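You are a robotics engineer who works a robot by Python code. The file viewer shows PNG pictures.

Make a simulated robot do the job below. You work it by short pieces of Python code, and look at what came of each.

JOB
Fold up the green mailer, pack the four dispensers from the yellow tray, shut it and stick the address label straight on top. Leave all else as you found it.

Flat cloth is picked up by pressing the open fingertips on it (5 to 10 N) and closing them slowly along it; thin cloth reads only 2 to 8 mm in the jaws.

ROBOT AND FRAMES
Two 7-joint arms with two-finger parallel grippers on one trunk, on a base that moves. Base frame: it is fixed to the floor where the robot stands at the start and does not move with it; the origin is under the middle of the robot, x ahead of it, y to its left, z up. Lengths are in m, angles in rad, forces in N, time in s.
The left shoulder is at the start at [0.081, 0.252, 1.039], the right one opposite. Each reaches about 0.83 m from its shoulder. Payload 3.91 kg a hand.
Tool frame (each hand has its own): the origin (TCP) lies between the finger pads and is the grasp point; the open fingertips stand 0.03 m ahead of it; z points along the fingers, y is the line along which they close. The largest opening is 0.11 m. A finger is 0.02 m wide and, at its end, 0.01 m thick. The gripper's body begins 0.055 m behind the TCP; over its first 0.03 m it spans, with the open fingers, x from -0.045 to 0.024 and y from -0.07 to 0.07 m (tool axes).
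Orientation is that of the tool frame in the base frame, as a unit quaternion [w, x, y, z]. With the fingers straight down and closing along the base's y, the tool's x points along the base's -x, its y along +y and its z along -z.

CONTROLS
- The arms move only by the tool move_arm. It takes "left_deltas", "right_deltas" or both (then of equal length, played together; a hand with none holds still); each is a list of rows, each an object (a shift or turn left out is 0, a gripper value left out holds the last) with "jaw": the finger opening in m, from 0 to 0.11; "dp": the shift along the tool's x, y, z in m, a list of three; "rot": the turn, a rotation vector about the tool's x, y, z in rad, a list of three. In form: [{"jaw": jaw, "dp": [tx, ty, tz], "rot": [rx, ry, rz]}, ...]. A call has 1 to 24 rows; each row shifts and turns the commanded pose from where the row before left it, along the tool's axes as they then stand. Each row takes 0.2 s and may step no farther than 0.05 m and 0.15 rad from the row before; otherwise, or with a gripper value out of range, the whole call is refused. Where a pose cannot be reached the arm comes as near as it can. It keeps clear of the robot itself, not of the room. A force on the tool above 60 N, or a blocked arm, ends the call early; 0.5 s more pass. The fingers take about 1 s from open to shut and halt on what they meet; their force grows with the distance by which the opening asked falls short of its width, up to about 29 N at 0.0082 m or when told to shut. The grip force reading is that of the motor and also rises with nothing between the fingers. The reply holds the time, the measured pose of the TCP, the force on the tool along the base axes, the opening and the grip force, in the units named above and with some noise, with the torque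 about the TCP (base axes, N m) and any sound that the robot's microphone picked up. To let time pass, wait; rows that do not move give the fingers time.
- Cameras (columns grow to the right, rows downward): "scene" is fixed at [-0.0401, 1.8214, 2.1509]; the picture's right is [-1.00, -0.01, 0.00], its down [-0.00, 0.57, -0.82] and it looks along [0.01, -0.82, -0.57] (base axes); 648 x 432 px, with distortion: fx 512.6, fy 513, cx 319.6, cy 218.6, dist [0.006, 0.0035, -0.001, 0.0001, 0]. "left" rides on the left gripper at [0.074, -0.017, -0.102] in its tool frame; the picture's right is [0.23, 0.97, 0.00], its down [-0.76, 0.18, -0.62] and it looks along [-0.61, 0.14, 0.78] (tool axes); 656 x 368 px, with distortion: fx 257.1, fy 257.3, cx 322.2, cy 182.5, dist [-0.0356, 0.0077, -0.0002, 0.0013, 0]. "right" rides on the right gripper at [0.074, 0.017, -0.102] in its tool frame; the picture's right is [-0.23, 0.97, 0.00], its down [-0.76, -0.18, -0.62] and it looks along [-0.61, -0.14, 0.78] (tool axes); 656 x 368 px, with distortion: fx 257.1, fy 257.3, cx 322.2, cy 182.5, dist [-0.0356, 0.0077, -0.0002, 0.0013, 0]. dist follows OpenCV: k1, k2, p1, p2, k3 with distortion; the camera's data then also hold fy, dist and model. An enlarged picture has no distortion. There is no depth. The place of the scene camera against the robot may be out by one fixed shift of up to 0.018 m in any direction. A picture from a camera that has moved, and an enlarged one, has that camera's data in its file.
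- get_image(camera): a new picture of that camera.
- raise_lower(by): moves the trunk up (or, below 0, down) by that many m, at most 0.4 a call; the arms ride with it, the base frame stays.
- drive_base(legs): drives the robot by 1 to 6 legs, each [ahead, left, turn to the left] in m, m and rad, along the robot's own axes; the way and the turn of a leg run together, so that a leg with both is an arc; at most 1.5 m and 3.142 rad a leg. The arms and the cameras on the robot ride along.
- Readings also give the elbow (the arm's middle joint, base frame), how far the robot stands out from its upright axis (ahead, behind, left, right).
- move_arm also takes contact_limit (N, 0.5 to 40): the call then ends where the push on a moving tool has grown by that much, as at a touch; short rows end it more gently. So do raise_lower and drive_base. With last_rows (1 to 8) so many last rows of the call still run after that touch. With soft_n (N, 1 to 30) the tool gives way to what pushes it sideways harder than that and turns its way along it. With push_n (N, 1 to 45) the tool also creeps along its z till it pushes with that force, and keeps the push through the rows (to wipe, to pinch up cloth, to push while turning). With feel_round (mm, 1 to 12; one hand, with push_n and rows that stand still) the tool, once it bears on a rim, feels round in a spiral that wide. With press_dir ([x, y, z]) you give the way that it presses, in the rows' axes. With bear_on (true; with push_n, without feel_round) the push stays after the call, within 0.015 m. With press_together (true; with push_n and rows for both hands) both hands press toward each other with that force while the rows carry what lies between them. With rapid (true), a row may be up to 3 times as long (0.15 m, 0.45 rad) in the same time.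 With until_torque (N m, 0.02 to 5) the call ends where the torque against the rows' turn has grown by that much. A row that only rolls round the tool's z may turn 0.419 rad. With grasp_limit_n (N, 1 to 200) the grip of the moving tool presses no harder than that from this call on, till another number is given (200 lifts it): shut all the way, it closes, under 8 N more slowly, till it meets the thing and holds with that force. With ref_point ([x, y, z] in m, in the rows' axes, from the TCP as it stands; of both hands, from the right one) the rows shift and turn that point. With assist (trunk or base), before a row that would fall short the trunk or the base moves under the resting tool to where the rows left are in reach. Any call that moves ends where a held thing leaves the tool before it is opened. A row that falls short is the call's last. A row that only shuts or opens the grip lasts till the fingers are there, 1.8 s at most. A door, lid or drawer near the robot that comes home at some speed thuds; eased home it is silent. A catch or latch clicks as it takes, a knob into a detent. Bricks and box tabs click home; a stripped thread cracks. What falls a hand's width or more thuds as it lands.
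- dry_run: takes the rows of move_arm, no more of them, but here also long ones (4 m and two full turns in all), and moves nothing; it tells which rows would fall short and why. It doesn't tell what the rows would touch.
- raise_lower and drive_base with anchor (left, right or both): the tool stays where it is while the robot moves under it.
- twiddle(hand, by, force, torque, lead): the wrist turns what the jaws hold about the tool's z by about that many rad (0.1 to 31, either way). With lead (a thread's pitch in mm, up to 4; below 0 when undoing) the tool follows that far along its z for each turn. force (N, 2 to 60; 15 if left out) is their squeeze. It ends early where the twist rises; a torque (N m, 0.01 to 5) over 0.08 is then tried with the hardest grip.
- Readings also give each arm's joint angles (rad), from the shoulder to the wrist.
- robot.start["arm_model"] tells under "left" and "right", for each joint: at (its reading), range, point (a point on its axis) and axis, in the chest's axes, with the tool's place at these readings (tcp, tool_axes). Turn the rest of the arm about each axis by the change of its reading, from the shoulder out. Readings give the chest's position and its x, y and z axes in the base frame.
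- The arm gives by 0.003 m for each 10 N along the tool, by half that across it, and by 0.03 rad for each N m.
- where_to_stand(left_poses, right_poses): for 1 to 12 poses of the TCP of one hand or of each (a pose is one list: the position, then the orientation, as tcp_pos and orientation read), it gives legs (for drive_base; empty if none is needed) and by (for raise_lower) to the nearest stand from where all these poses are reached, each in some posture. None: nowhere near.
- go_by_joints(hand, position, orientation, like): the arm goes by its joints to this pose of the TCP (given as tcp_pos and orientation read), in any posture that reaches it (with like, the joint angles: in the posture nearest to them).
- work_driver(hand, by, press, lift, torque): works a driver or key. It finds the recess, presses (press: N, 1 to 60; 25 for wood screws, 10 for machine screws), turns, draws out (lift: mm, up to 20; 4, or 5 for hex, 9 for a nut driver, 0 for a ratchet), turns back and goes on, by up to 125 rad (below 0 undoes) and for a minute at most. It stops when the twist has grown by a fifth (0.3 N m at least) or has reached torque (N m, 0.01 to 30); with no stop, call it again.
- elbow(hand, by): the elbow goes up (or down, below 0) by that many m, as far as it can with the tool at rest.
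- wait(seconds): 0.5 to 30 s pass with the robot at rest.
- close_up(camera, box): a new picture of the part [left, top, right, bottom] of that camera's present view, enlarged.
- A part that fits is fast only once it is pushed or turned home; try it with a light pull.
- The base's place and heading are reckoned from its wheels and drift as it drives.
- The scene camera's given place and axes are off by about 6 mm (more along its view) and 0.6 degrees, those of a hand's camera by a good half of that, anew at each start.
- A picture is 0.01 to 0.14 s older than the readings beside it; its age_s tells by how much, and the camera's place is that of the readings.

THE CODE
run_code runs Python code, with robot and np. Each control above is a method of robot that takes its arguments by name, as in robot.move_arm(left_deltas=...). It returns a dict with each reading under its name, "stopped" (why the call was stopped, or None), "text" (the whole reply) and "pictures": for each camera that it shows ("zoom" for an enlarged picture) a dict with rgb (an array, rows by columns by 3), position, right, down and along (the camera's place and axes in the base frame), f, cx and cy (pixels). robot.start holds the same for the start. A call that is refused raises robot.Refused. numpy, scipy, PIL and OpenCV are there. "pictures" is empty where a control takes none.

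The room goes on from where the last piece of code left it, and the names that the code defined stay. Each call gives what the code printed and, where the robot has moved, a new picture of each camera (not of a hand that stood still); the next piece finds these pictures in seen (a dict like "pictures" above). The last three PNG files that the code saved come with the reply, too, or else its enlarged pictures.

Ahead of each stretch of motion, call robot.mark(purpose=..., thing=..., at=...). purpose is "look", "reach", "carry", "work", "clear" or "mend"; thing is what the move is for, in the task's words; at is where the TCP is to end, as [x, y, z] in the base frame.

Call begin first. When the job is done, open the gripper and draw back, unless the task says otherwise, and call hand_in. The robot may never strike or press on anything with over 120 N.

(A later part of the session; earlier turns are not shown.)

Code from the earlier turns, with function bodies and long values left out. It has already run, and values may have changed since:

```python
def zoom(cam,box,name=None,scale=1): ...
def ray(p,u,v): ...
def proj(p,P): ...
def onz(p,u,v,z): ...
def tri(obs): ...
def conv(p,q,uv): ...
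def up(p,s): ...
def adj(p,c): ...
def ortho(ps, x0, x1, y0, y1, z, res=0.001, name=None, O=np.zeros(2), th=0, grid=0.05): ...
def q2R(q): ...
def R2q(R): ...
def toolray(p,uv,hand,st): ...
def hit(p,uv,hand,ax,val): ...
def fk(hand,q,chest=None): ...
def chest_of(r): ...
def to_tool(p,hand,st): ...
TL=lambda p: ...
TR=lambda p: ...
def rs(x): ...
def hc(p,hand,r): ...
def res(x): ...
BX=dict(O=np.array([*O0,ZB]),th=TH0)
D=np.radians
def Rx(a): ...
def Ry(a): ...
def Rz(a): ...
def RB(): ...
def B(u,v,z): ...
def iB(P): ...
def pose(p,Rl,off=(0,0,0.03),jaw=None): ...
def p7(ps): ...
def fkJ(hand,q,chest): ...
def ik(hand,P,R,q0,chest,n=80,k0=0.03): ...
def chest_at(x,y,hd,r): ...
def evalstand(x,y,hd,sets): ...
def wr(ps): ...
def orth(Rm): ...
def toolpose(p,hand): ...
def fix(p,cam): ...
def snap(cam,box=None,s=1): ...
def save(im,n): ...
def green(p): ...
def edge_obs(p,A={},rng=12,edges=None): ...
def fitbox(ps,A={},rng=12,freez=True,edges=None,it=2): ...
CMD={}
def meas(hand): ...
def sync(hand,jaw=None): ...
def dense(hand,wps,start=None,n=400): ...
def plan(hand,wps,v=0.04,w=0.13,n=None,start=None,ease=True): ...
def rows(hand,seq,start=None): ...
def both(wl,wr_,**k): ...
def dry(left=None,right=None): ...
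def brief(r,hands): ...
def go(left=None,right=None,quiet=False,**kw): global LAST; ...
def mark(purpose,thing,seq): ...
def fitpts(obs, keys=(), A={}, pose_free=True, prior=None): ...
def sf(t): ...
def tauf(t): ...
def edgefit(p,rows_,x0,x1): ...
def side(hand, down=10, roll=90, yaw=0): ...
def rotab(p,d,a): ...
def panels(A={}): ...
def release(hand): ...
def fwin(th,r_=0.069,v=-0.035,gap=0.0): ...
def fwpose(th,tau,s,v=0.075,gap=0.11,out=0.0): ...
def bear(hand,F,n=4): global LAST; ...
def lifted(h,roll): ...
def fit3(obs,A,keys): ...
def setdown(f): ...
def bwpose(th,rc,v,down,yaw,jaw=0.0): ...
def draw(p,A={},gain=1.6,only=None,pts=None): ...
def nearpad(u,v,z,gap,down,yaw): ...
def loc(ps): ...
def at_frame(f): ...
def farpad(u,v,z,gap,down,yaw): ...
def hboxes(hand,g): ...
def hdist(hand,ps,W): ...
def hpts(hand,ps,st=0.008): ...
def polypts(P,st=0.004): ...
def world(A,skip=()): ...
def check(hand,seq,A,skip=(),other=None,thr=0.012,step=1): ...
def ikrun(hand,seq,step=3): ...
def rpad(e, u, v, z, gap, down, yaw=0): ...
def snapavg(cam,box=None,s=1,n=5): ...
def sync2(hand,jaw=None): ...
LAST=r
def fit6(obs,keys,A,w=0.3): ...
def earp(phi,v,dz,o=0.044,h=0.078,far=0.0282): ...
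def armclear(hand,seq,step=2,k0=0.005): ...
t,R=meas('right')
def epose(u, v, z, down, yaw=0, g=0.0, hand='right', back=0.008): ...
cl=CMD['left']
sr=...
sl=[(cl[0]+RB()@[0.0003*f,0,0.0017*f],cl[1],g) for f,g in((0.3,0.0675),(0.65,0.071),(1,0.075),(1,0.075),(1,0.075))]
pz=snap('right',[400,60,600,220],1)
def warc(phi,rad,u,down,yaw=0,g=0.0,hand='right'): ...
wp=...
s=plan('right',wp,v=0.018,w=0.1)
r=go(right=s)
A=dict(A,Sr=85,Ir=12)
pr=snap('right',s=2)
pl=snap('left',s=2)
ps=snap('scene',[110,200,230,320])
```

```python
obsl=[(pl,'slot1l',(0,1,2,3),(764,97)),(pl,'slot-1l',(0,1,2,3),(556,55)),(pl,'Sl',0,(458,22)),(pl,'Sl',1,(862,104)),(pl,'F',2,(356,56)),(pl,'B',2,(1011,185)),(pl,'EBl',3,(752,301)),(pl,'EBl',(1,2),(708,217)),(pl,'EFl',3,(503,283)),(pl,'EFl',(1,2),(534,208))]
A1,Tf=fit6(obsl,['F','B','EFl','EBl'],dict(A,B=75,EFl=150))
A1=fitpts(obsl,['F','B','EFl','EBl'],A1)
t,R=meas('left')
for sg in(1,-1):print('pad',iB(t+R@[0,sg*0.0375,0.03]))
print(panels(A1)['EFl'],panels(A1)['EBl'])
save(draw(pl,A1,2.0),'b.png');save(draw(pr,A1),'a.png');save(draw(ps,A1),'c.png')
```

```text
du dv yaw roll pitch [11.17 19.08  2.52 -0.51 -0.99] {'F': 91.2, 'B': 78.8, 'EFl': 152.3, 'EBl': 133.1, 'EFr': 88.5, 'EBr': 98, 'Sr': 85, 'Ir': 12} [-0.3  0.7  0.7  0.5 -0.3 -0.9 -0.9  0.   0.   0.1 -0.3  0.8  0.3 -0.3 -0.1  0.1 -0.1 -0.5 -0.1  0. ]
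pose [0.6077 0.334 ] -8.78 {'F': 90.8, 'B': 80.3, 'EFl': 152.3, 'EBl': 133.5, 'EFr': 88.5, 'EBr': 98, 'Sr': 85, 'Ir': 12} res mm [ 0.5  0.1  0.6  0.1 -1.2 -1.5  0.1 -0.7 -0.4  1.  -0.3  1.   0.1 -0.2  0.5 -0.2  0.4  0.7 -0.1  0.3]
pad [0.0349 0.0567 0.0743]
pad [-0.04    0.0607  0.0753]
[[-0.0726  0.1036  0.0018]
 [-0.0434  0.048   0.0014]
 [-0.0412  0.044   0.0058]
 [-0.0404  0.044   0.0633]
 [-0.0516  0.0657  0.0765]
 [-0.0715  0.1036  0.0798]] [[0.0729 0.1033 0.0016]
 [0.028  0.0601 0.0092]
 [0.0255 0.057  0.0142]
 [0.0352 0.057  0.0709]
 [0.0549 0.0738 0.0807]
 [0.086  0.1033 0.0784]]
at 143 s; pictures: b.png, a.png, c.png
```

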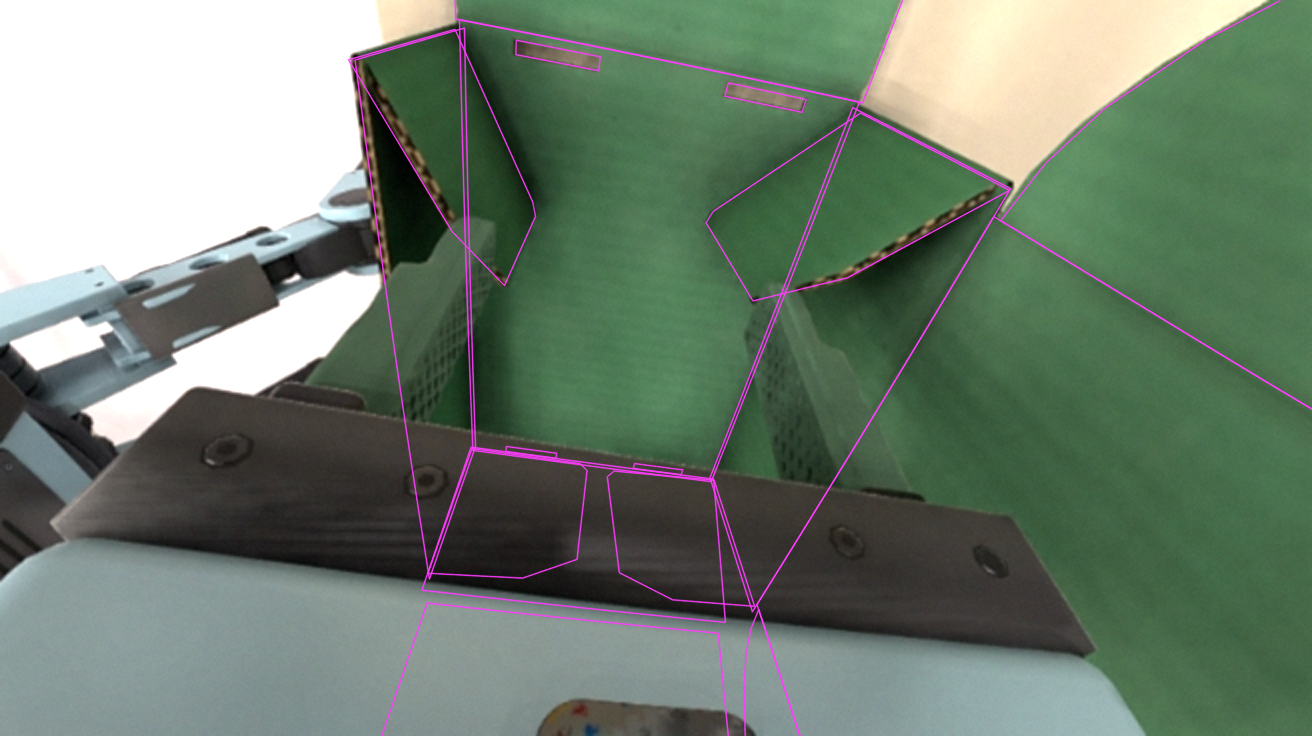

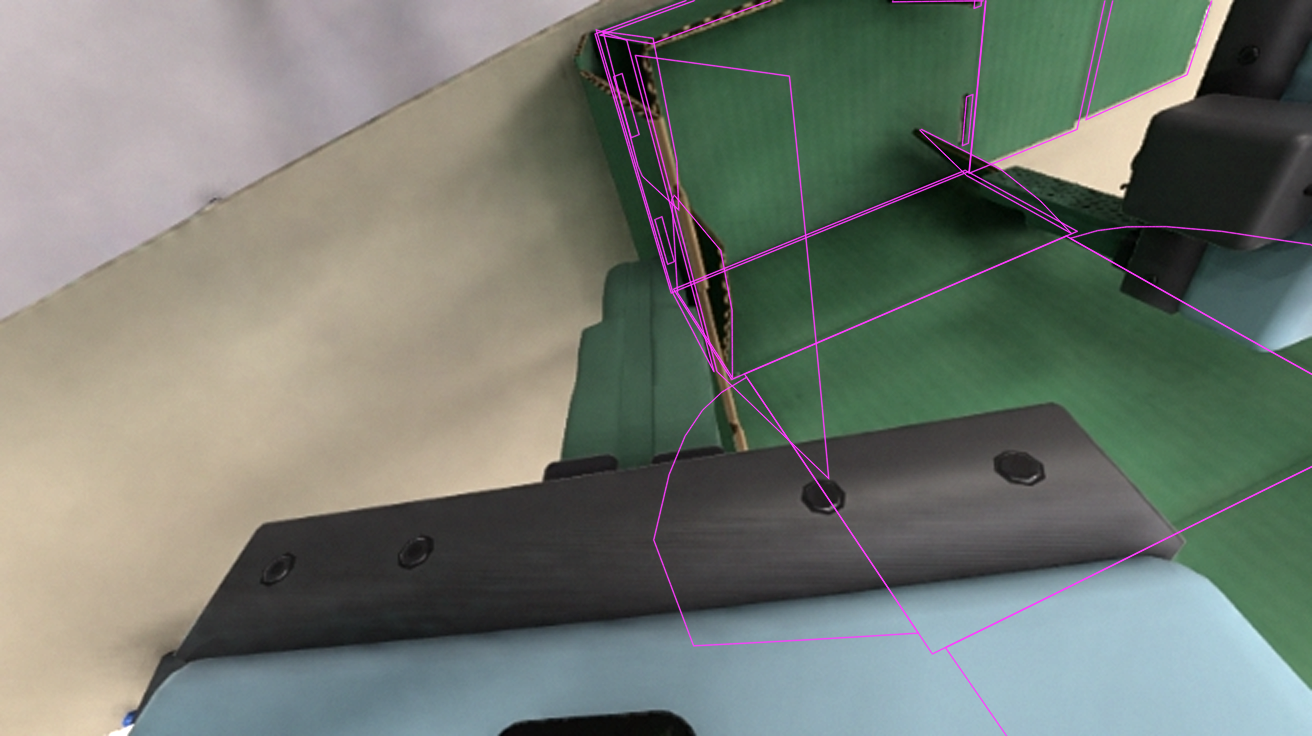

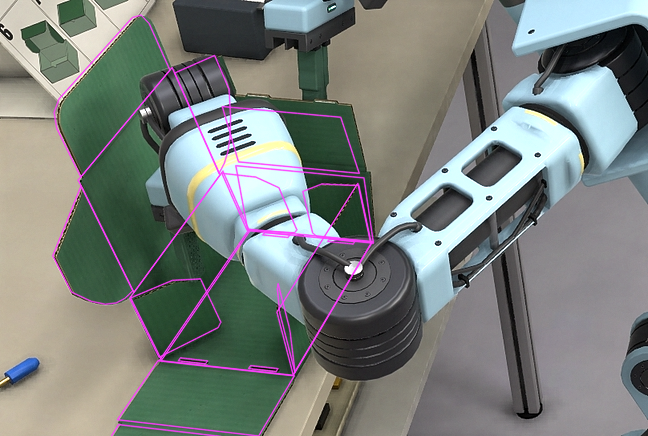

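```python
A=A1
pz=snap('right',[260,0,420,90],2);save(draw(pz,None,2.6),'b.png')
obs=[(pr,'Sr',3,(583,36)),(pr,'Ir',3,(658,118)),(ps,'Ir',3,(352,104)),(ps,'Sr',3,(371,172))]
A=fitpts(obs,['Sr','Ir'],A,pose_free=False)
save(draw(pr,A),'a.png');save(draw(pz,A,2.6),'c.png')
t,R=meas('right');print('E',iB(t+R@[0,0.008,0.03]));print(panels(A)['Ir'],panels(A)['Sr'])
```

```text
pose [0.6077 0.334 ] -8.78 {'F': 90.8, 'B': 80.3, 'EFl': 152.3, 'EBl': 133.5, 'EFr': 88.5, 'EBr': 98, 'Sr': 75.6, 'Ir': 12.0} res mm [ 1.3  6.8  0.4  1.  -1.5 -1.2 -2.8 -0.7]
E [-0.0183 -0.132   0.1468]
[[-0.0685 -0.1271  0.0866]
 [ 0.0685 -0.1271  0.0866]
 [ 0.0655 -0.1305  0.1675]
 [-0.0655 -0.1305  0.1675]] [[-0.0728 -0.1053 -0.0009]
 [ 0.0728 -0.1053 -0.0009]
 [ 0.0728 -0.1263  0.0809]
 [-0.0728 -0.1263  0.0809]]
at 143 s; pictures: b.png, a.png, c.png
```

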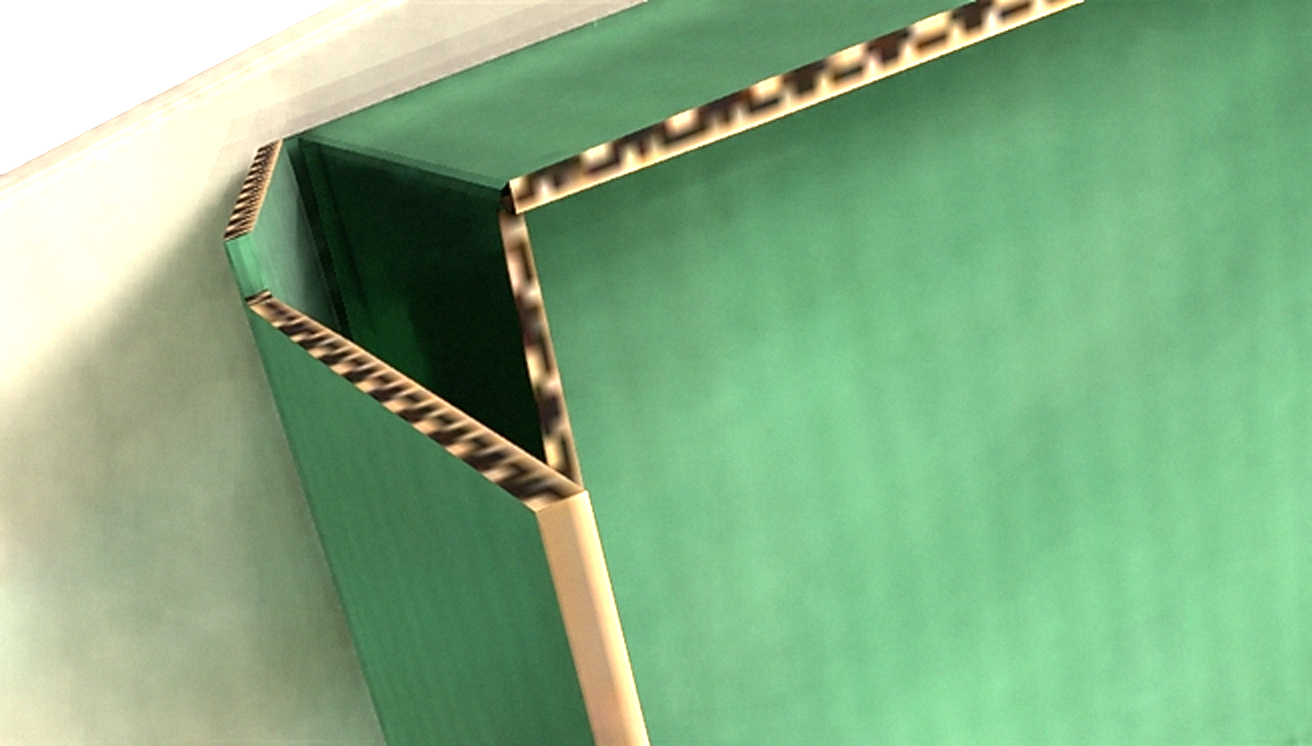

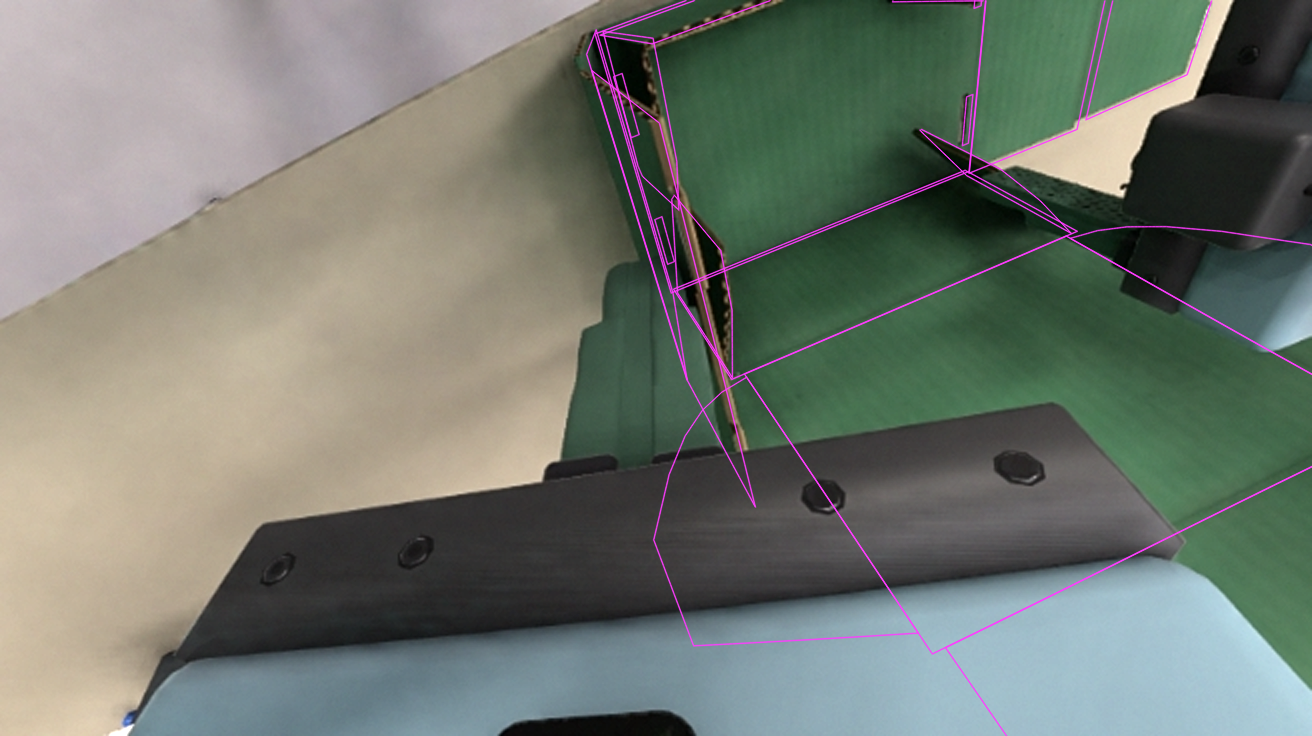

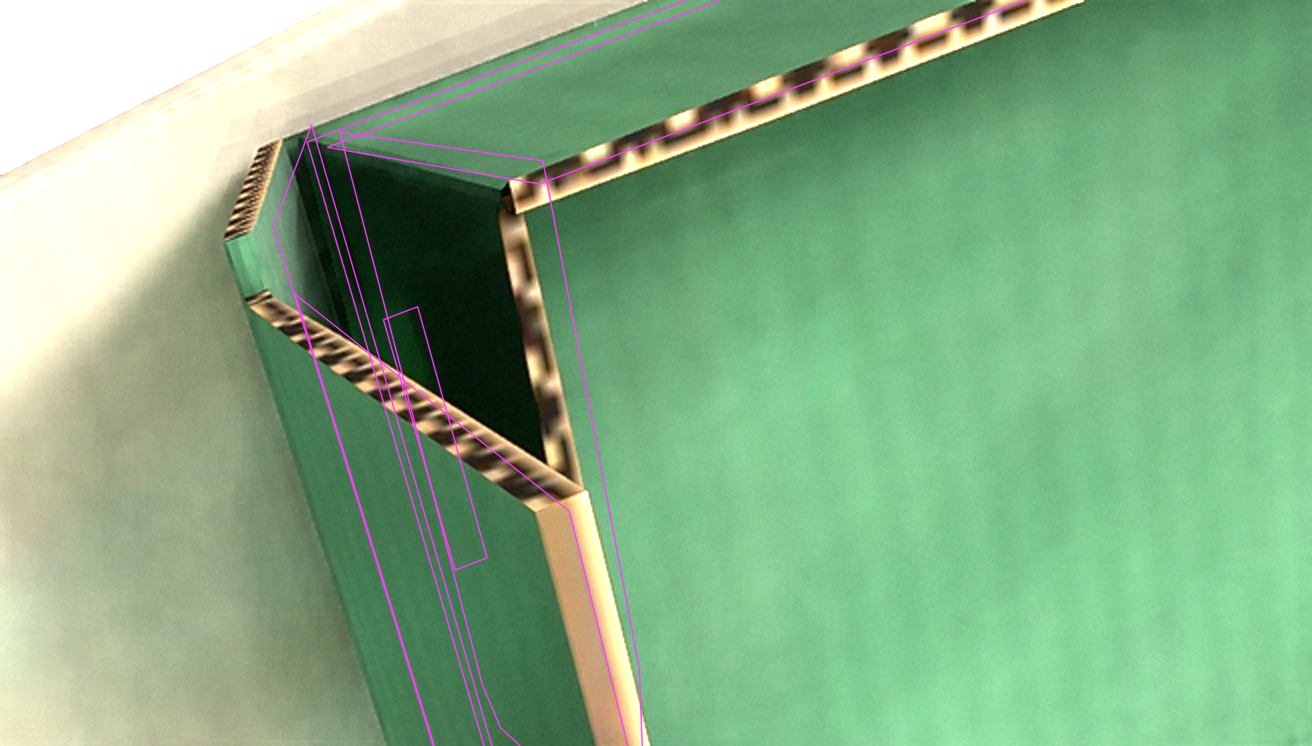

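```python
cl=CMD['left'];g0=cl[2]
pc=cl[0]+cl[1]@[0,0,0.03]+RB()@[-g0/2-0.006,0,0]
def ladj(f):
    Rr=RB()@Ry(3.0*f)@RB().T;g=g0-0.008*f
    return (pc+Rr@(cl[0]+RB()@[-0.004*f,0,0]-pc),Rr@cl[1],g)
sl=[ladj(0.4),ladj(1),ladj(1)];sl[0]=(sl[0][0],sl[0][1],g0-0.004)
def tarc(th,r_,down,g,u=-0.006,vh=-0.106,zh=0.084,back=0.008,hand='right'):
    sg=1 if hand=='right' else -1
    return epose(u,sg*(vh+r_*np.sin(D(th))),zh+r_*np.cos(D(th)),down,0,g,hand,back)
sr=plan('right',[tarc(-10,0.065,76,0,-0.014),tarc(5,0.064,78,0,-0.01)],n=3)
dry(sl,sr)
mark('work','green mailer right side wall',sr);r=go(sl,sr)
pr=snap('right',s=2);pl=snap('left',s=2)
A=dict(A,B=86,Sr=88,Ir=12)
save(draw(pr,A),'a.png');save(draw(pl,A,2.0),'b.png')
```

```text
DRY every row is in reach
left tcp(box) [-0.0055  0.0573  0.1034] F(box) [-0.9  3.7 21. ] T [0.38, 0.38, -0.28] gap 0.0669 grip 0.0 q [1.724, 1.061, -1.126, 2.03, 1.539, -1.834, -0.848] elb [0.4192, 0.6097, 1.0887]
right tcp(box) [-0.0113 -0.1145  0.1756] F(box) [-0.5 -0.9  0.7] T [-0.01, 0.04, 0.0] gap 0.0 grip 22.7 q [2.546, -0.087, -1.834, 1.552, -1.052, 1.101, -1.485] elb [0.5292, -0.1157, 1.2867]
t 144.1 stopped: None ["left joints allow a turn about the tool's z of: [2.094, -3.84]", "right joints allow a turn about the tool's z of: [1.92, -1.571]", 'stops so far: 1'] chest [0.2185, 0.0809, 1.1454]
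left meas-cmd (box mm) [-0.3  0.7 12.3] rot deg [-0.03  0.59 -0.79]
right meas-cmd (box mm) [-1.2 -1.3 -0.3] rot deg [-0.18  0.32  0.1 ]
at 144 s; pictures: scene, right, left, a.png, b.png
```

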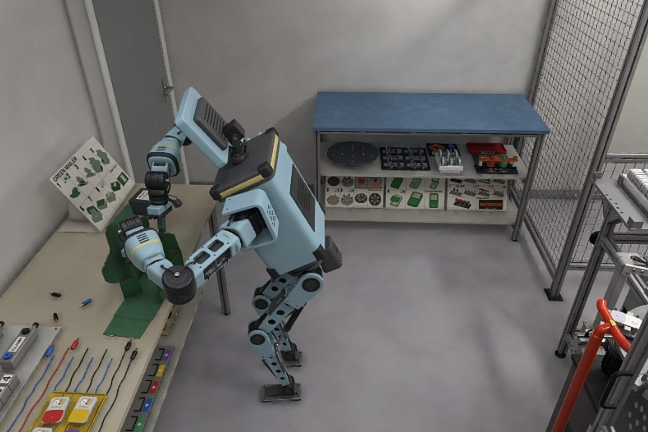

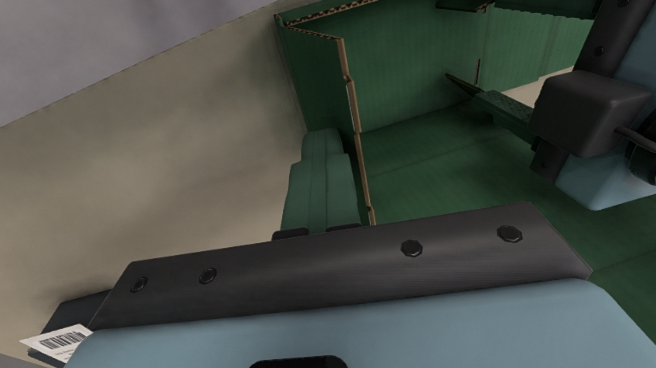

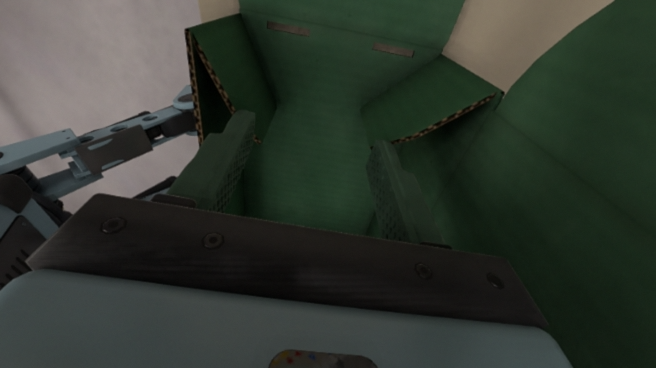

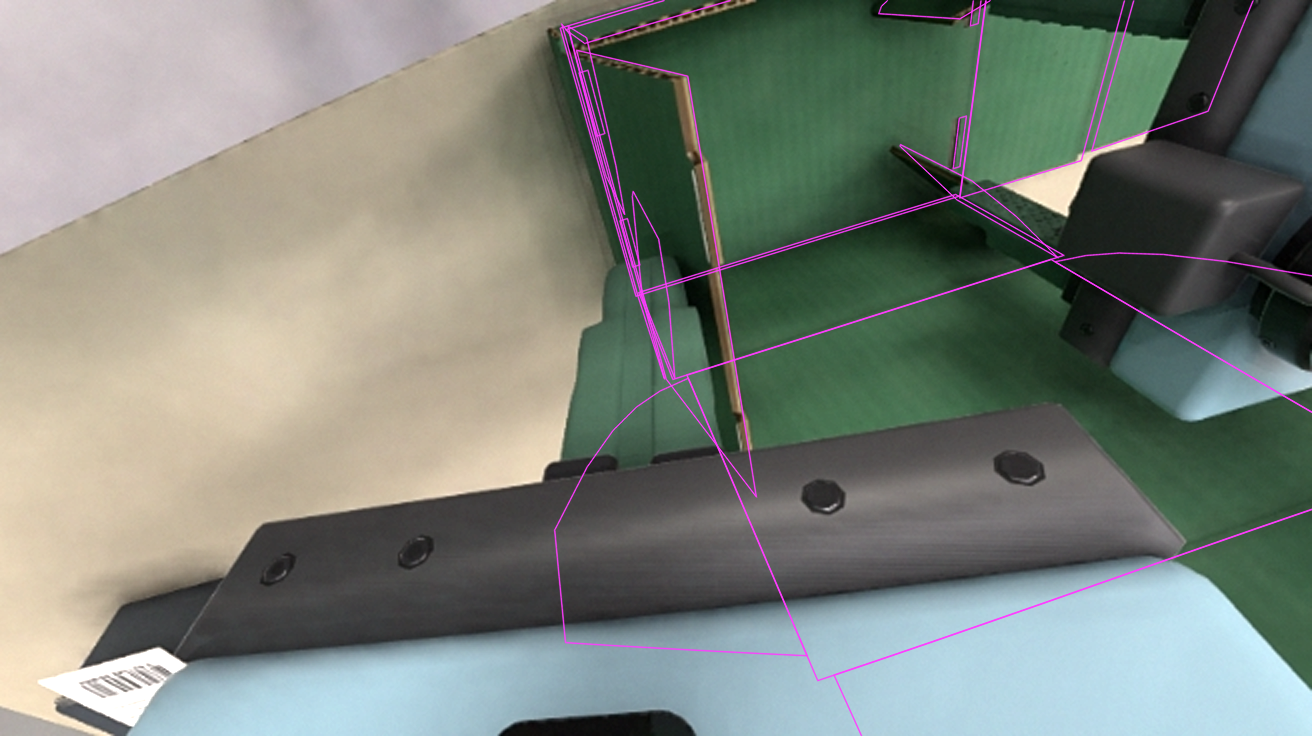

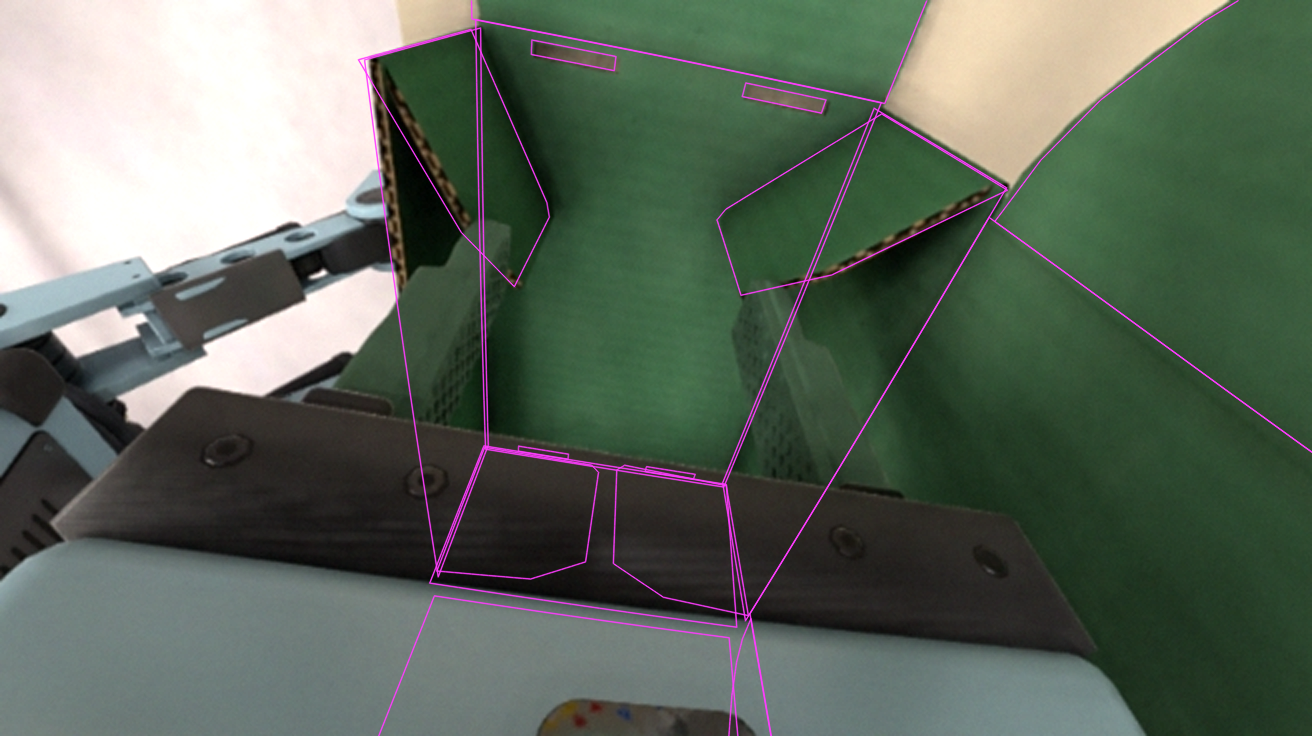

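```python
pz=snap('right',[260,0,370,62],2);save(draw(pz,None,2.6),'b.png')
obsl=[(pl,'slot1l',(0,1,2,3),(784,98)),(pl,'slot-1l',(0,1,2,3),(574,55)),(pl,'Sl',1,(885,104)),(pl,'F',2,(376,60)),(pl,'B',2,(1005,187))]
b0=dict(BX);A2=fitpts(obsl,['F','B'],A);BX.update(b0)
print(panels(dict(F=90))['F'])
```

```text
pose [0.6077 0.334 ] -8.92 {'F': 92.3, 'B': 86.4, 'EFl': 152.3, 'EBl': 133.5, 'EFr': 88.5, 'EBr': 98, 'Sr': 88, 'Ir': 12} res mm [ 0.2  0.  -0.1 -0.1 -0.  -0.2 -0.   0.1 -0.   0.2]
[[-0.0702 -0.1042 -0.0013]
 [-0.0702  0.1042 -0.0013]
 [-0.0703  0.1042  0.0818]
 [-0.0703 -0.1042  0.0818]]
at 144 s; pictures: b.png
```

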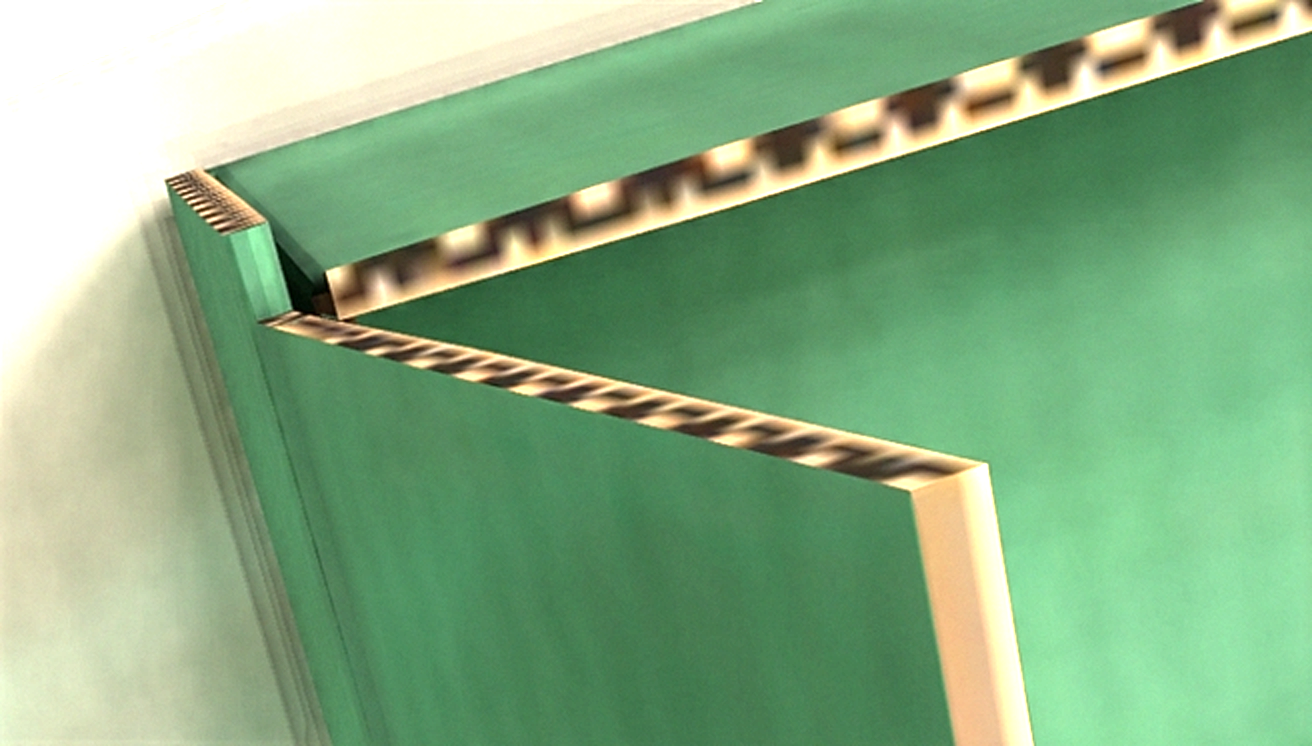

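```python
wp=[tarc(20,0.0635,81,0.006,-0.008),tarc(38,0.063,84,0.025,-0.006),tarc(56,0.063,87,0.05,-0.005),tarc(74,0.063,90,0.072,-0.005)]
s=plan('right',wp,v=0.012,w=0.1);print(len(s))
check('right',s,A,skip=('EFl','EBl','Sl','Il','Sr','Ir'),step=2);dry(right=s)
mark('work','green mailer right inner wall',s);r=go(right=s);brief(r,['left'])
pr=snap('right',s=2);pl=snap('left',s=2);ps=snap('scene',[110,200,230,320])
A=dict(A,Sr=90,Ir=75,F=92.3)
save(draw(pr,A),'a.png');save(draw(pl,A,2.0),'b.png');save(draw(ps,A),'c.png')
```

```text
6
0 tip [-0.009 -0.103  0.145] g 0.001 ztab 146 []
2 tip [-0.006 -0.088  0.131] g 0.026 ztab 131 []
4 tip [-0.005 -0.088  0.107] g 0.065 ztab 109 []
5 tip [-0.005 -0.089  0.101] g 0.072 ztab 104 []
DRY every row is in reach
right tcp(box) [-0.0056 -0.0894  0.1317] F(box) [-0.3  0.6  1.8] T [0.08, 0.0, 0.01] gap 0.0715 grip 0.1 q [2.117, -0.258, -1.508, 1.274, -1.506, 1.634, -1.45] elb [0.5505, -0.0549, 1.1625]
t 147.0 stopped: None ["right joints allow a turn about the tool's z of: [0.524, -1.396]", 'stops so far: 1'] chest [0.2178, 0.0803, 1.1458]
right meas-cmd (box mm) [-0.8 -0.7 -0.4] rot deg [ 0.07  0.25 -0.09]
left tcp(box) [-0.0058  0.0571  0.1034] F(box) [-0.9  2.7 22. ] T [0.3, 0.51, -0.28] gap 0.0669 grip 0.1 q [1.73, 1.063, -1.136, 2.03, 1.541, -1.829, -0.846] elb [0.4182, 0.6099, 1.0925]
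t 147.0 stopped: None ["right joints allow a turn about the tool's z of: [0.524, -1.396]", 'stops so far: 1'] chest [0.2178, 0.0803, 1.1458]
at 147 s; pictures: scene, right, a.png, b.png, c.png
```

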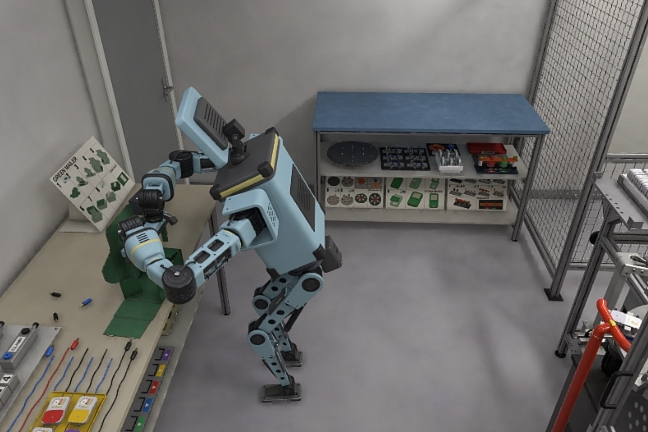

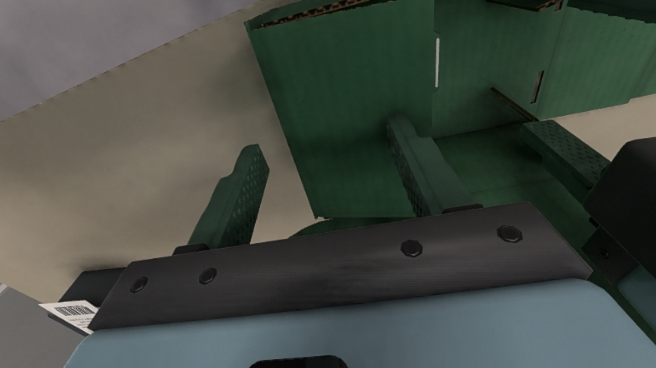

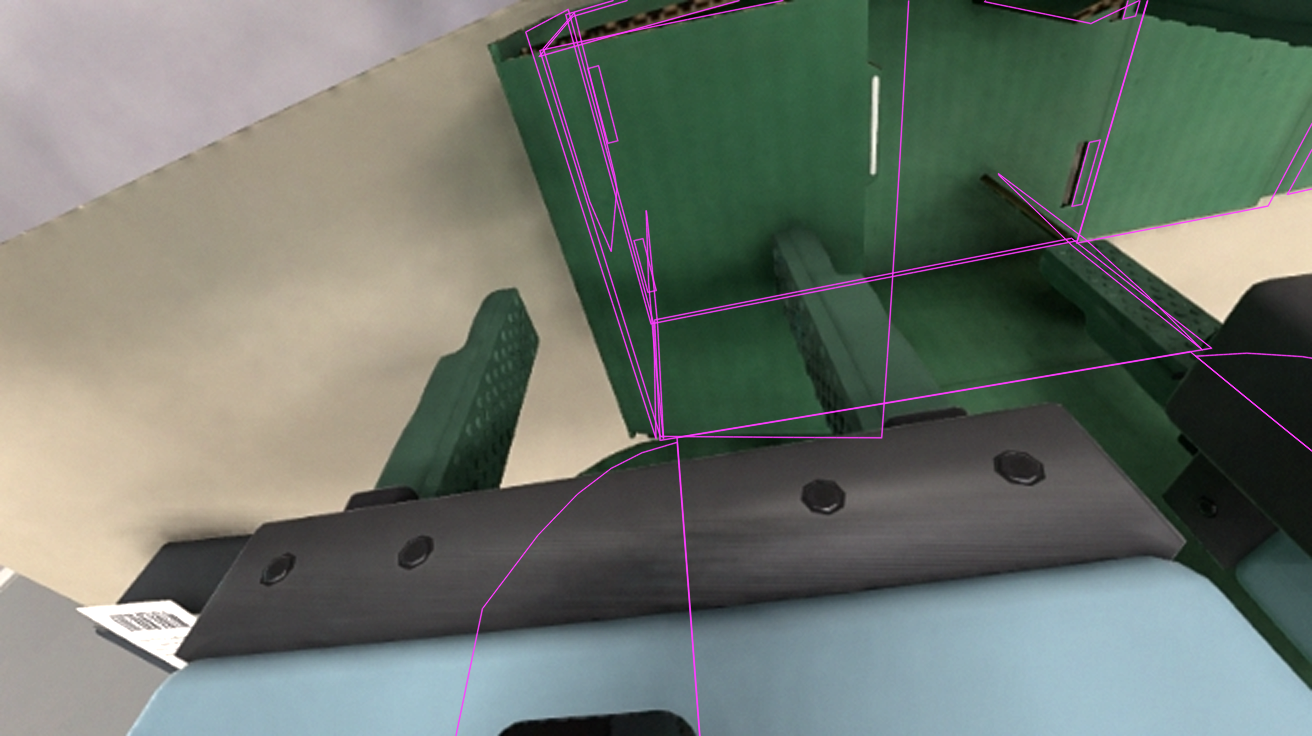

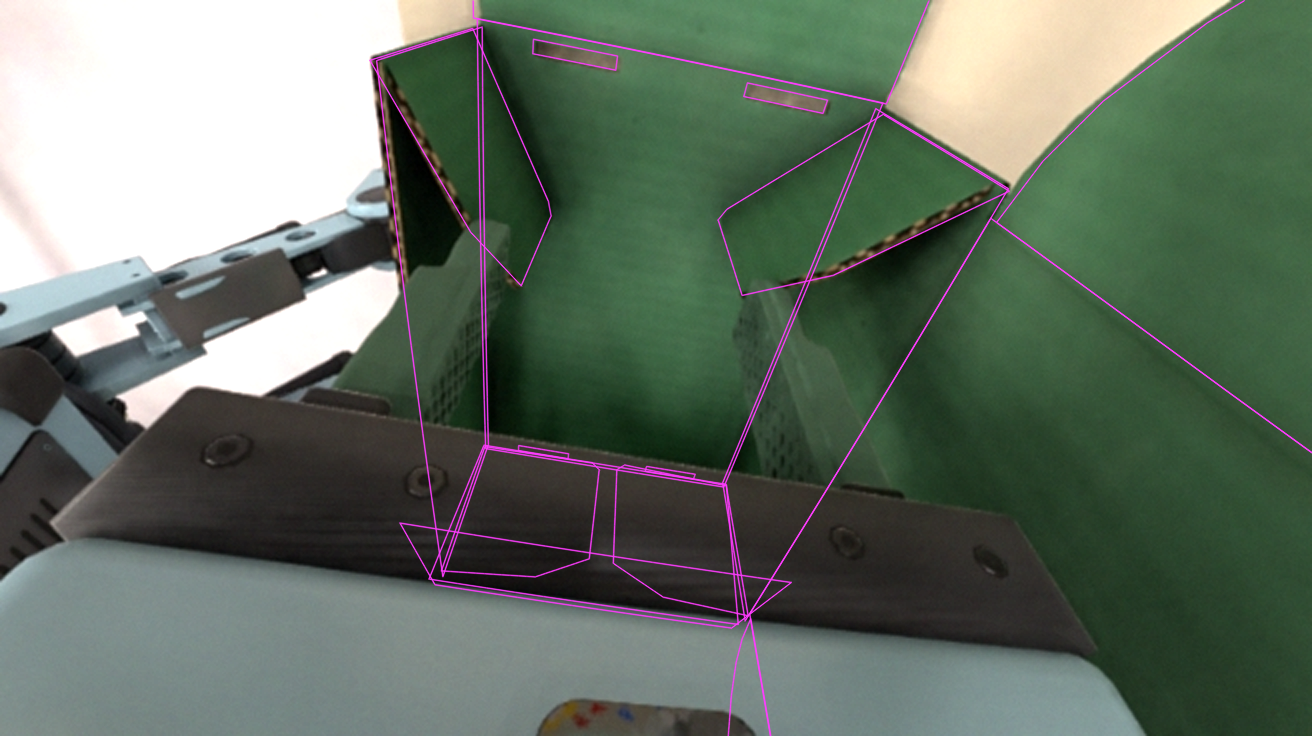

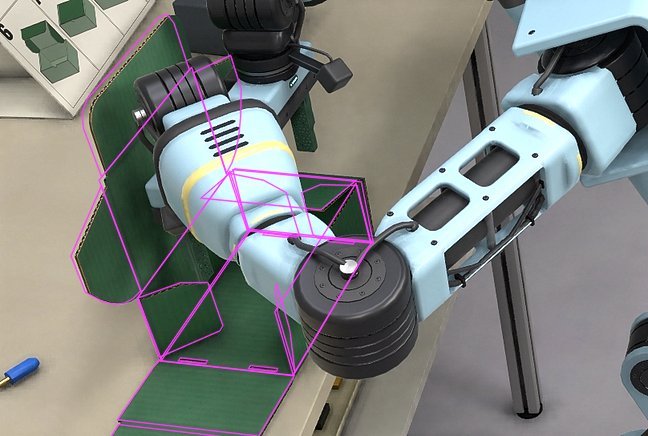

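```python
for uv in((489,47),(630,432),(522,53),(651,440)):print(iB(onz(pr,*uv,0.863+0.0845)).round(4))
print('slot',iB(onz(pr,1077,174,0.863)).round(4))
for z in(0.10,0.106,0.112):print('end',z,iB(onz(pr,868,30,0.863+z)).round(4),iB(onz(pr,864,245,0.863+z)).round(4))
t,R=meas('right');print('pads',iB(t+R@[0,0.0358,0.03]),iB(t+R@[0,-0.0358,0.03]))
pz=snap('right',[235,0,345,62],2);save(draw(pz,None,2.6),'b.png')
```

```text
[-0.0719 -0.1149  0.0845]
[ 0.0659 -0.1142  0.0845]
[-0.0688 -0.1074  0.0845]
[ 0.0724 -0.107   0.0845]
slot [0.0368 0.0979 0.    ]
end 0.1 [-0.0567 -0.0294  0.1   ] [-0.005  -0.0293  0.1   ]
end 0.106 [-0.0577 -0.0314  0.106 ] [-0.0084 -0.0313  0.106 ]
end 0.112 [-0.0586 -0.0334  0.112 ] [-0.0117 -0.0334  0.112 ]
pads [-0.0059 -0.0543  0.101 ] [-0.006  -0.1259  0.1009]
at 147 s; pictures: b.png
```

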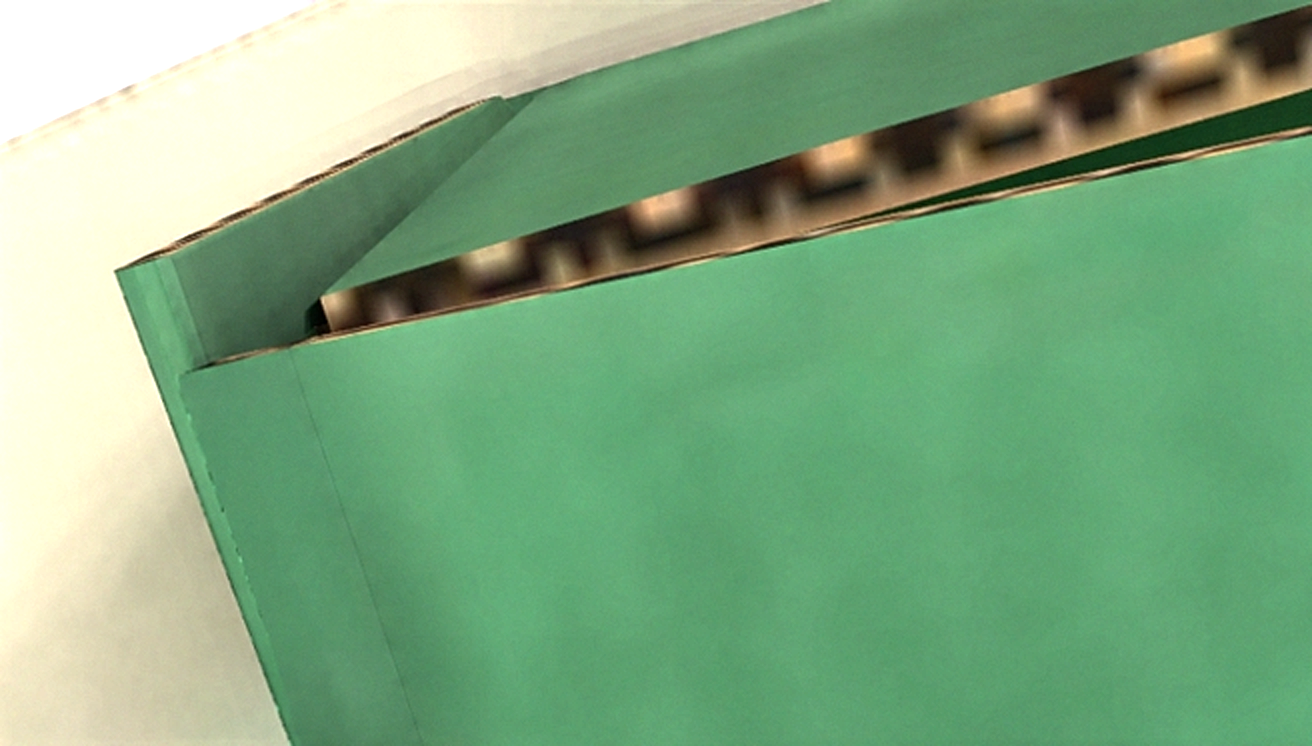

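```python
cl=CMD['left'];g0=cl[2]
pc=cl[0]+cl[1]@[0,0,0.03]+RB()@[g0/2+0.004,0,0]
def ladj(f):
    Rr=RB()@Ry(2.2*f)@RB().T
    return (pc+Rr@(cl[0]+RB()@[-0.0022*f,0,0]-pc),Rr@cl[1],g0+0.0035)
sl=[ladj(0.5),ladj(1),ladj(1)]
def roll_in(th,down,vout,r_=0.056,u=-0.005,off=-0.003,hand='right'):
    sg=1 if hand=='right' else -1
    pv=-0.1005+off+r_*np.sin(D(th))-0.0012*np.cos(D(th));pz_=0.0833+r_*np.cos(D(th))+0.0012*np.sin(D(th))
    g=max((pv-(vout+off))/np.sin(D(down)),0.003)
    return epose(u,sg*pv,pz_,down,0,g,hand,0.0)
sr=plan('right',[roll_in(80,86,-0.121,0.057),roll_in(87,82,-0.117,0.058)],n=3)
for ps_ in sr:print(iB(ps_[0]+ps_[1]@[0,ps_[2]/2,0.03]).round(4),iB(ps_[0]+ps_[1]@[0,-ps_[2]/2,0.03]).round(4),round(ps_[2],4))
sr=[(p_,R_,0.0745) for p_,R_,g in sr]
dry(sl,sr)
mark('work','green mailer right inner wall',sr);r=go(sl,sr)
pr=snap('right',s=2);pl=snap('left',s=2);pz=snap('right',[235,0,345,62],2)
A=dict(A,Sr=90,Ir=87,F=89.7)
save(draw(pr,A),'a.png');save(draw(pl,A,2.0),'b.png');save(draw(pz,None,2.6),'c.png')
```

```text
[-0.005  -0.0499  0.0978] [-0.005  -0.1251  0.0952] 0.0753
[-0.005  -0.0462  0.091 ] [-0.005  -0.1222  0.083 ] 0.0764
[-0.005  -0.0456  0.0875] [-0.005  -0.12    0.0771] 0.0751
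DRY every row is in reach
left tcp(box) [-0.0072  0.0569  0.0922] F(box) [ 0.8 -0.2 -0.4] T [0.0, 0.01, -0.01] gap 0.0702 grip 0.1 q [1.712, 1.058, -1.141, 2.016, 1.55, -1.831, -0.841] elb [0.4175, 0.6077, 1.0865]
right tcp(box) [-0.0049 -0.0865  0.1131] F(box) [0.5 1.4 4.9] T [0.22, -0.1, 0.02] gap 0.075 grip 1.1 q [2.056, -0.173, -1.508, 1.405, -1.58, 1.491, -1.405] elb [0.5563, -0.0833, 1.145]
t 149.3 stopped: None ["left joints allow a turn about the tool's z of: [2.094, -3.84]", "right joints allow a turn about the tool's z of: [4.363, -1.571]", 'stops so far: 1'] chest [0.2183, 0.0814, 1.1449]
left meas-cmd (box mm) [-2.3  0.3  0.6] rot deg [-0.53  0.39 -0.09]
right meas-cmd (box mm) [-0.  -0.5  0.2] rot deg [ 0.16  0.48 -0.15]
at 149 s; pictures: scene, right, left, a.png, b.png, c.png
```

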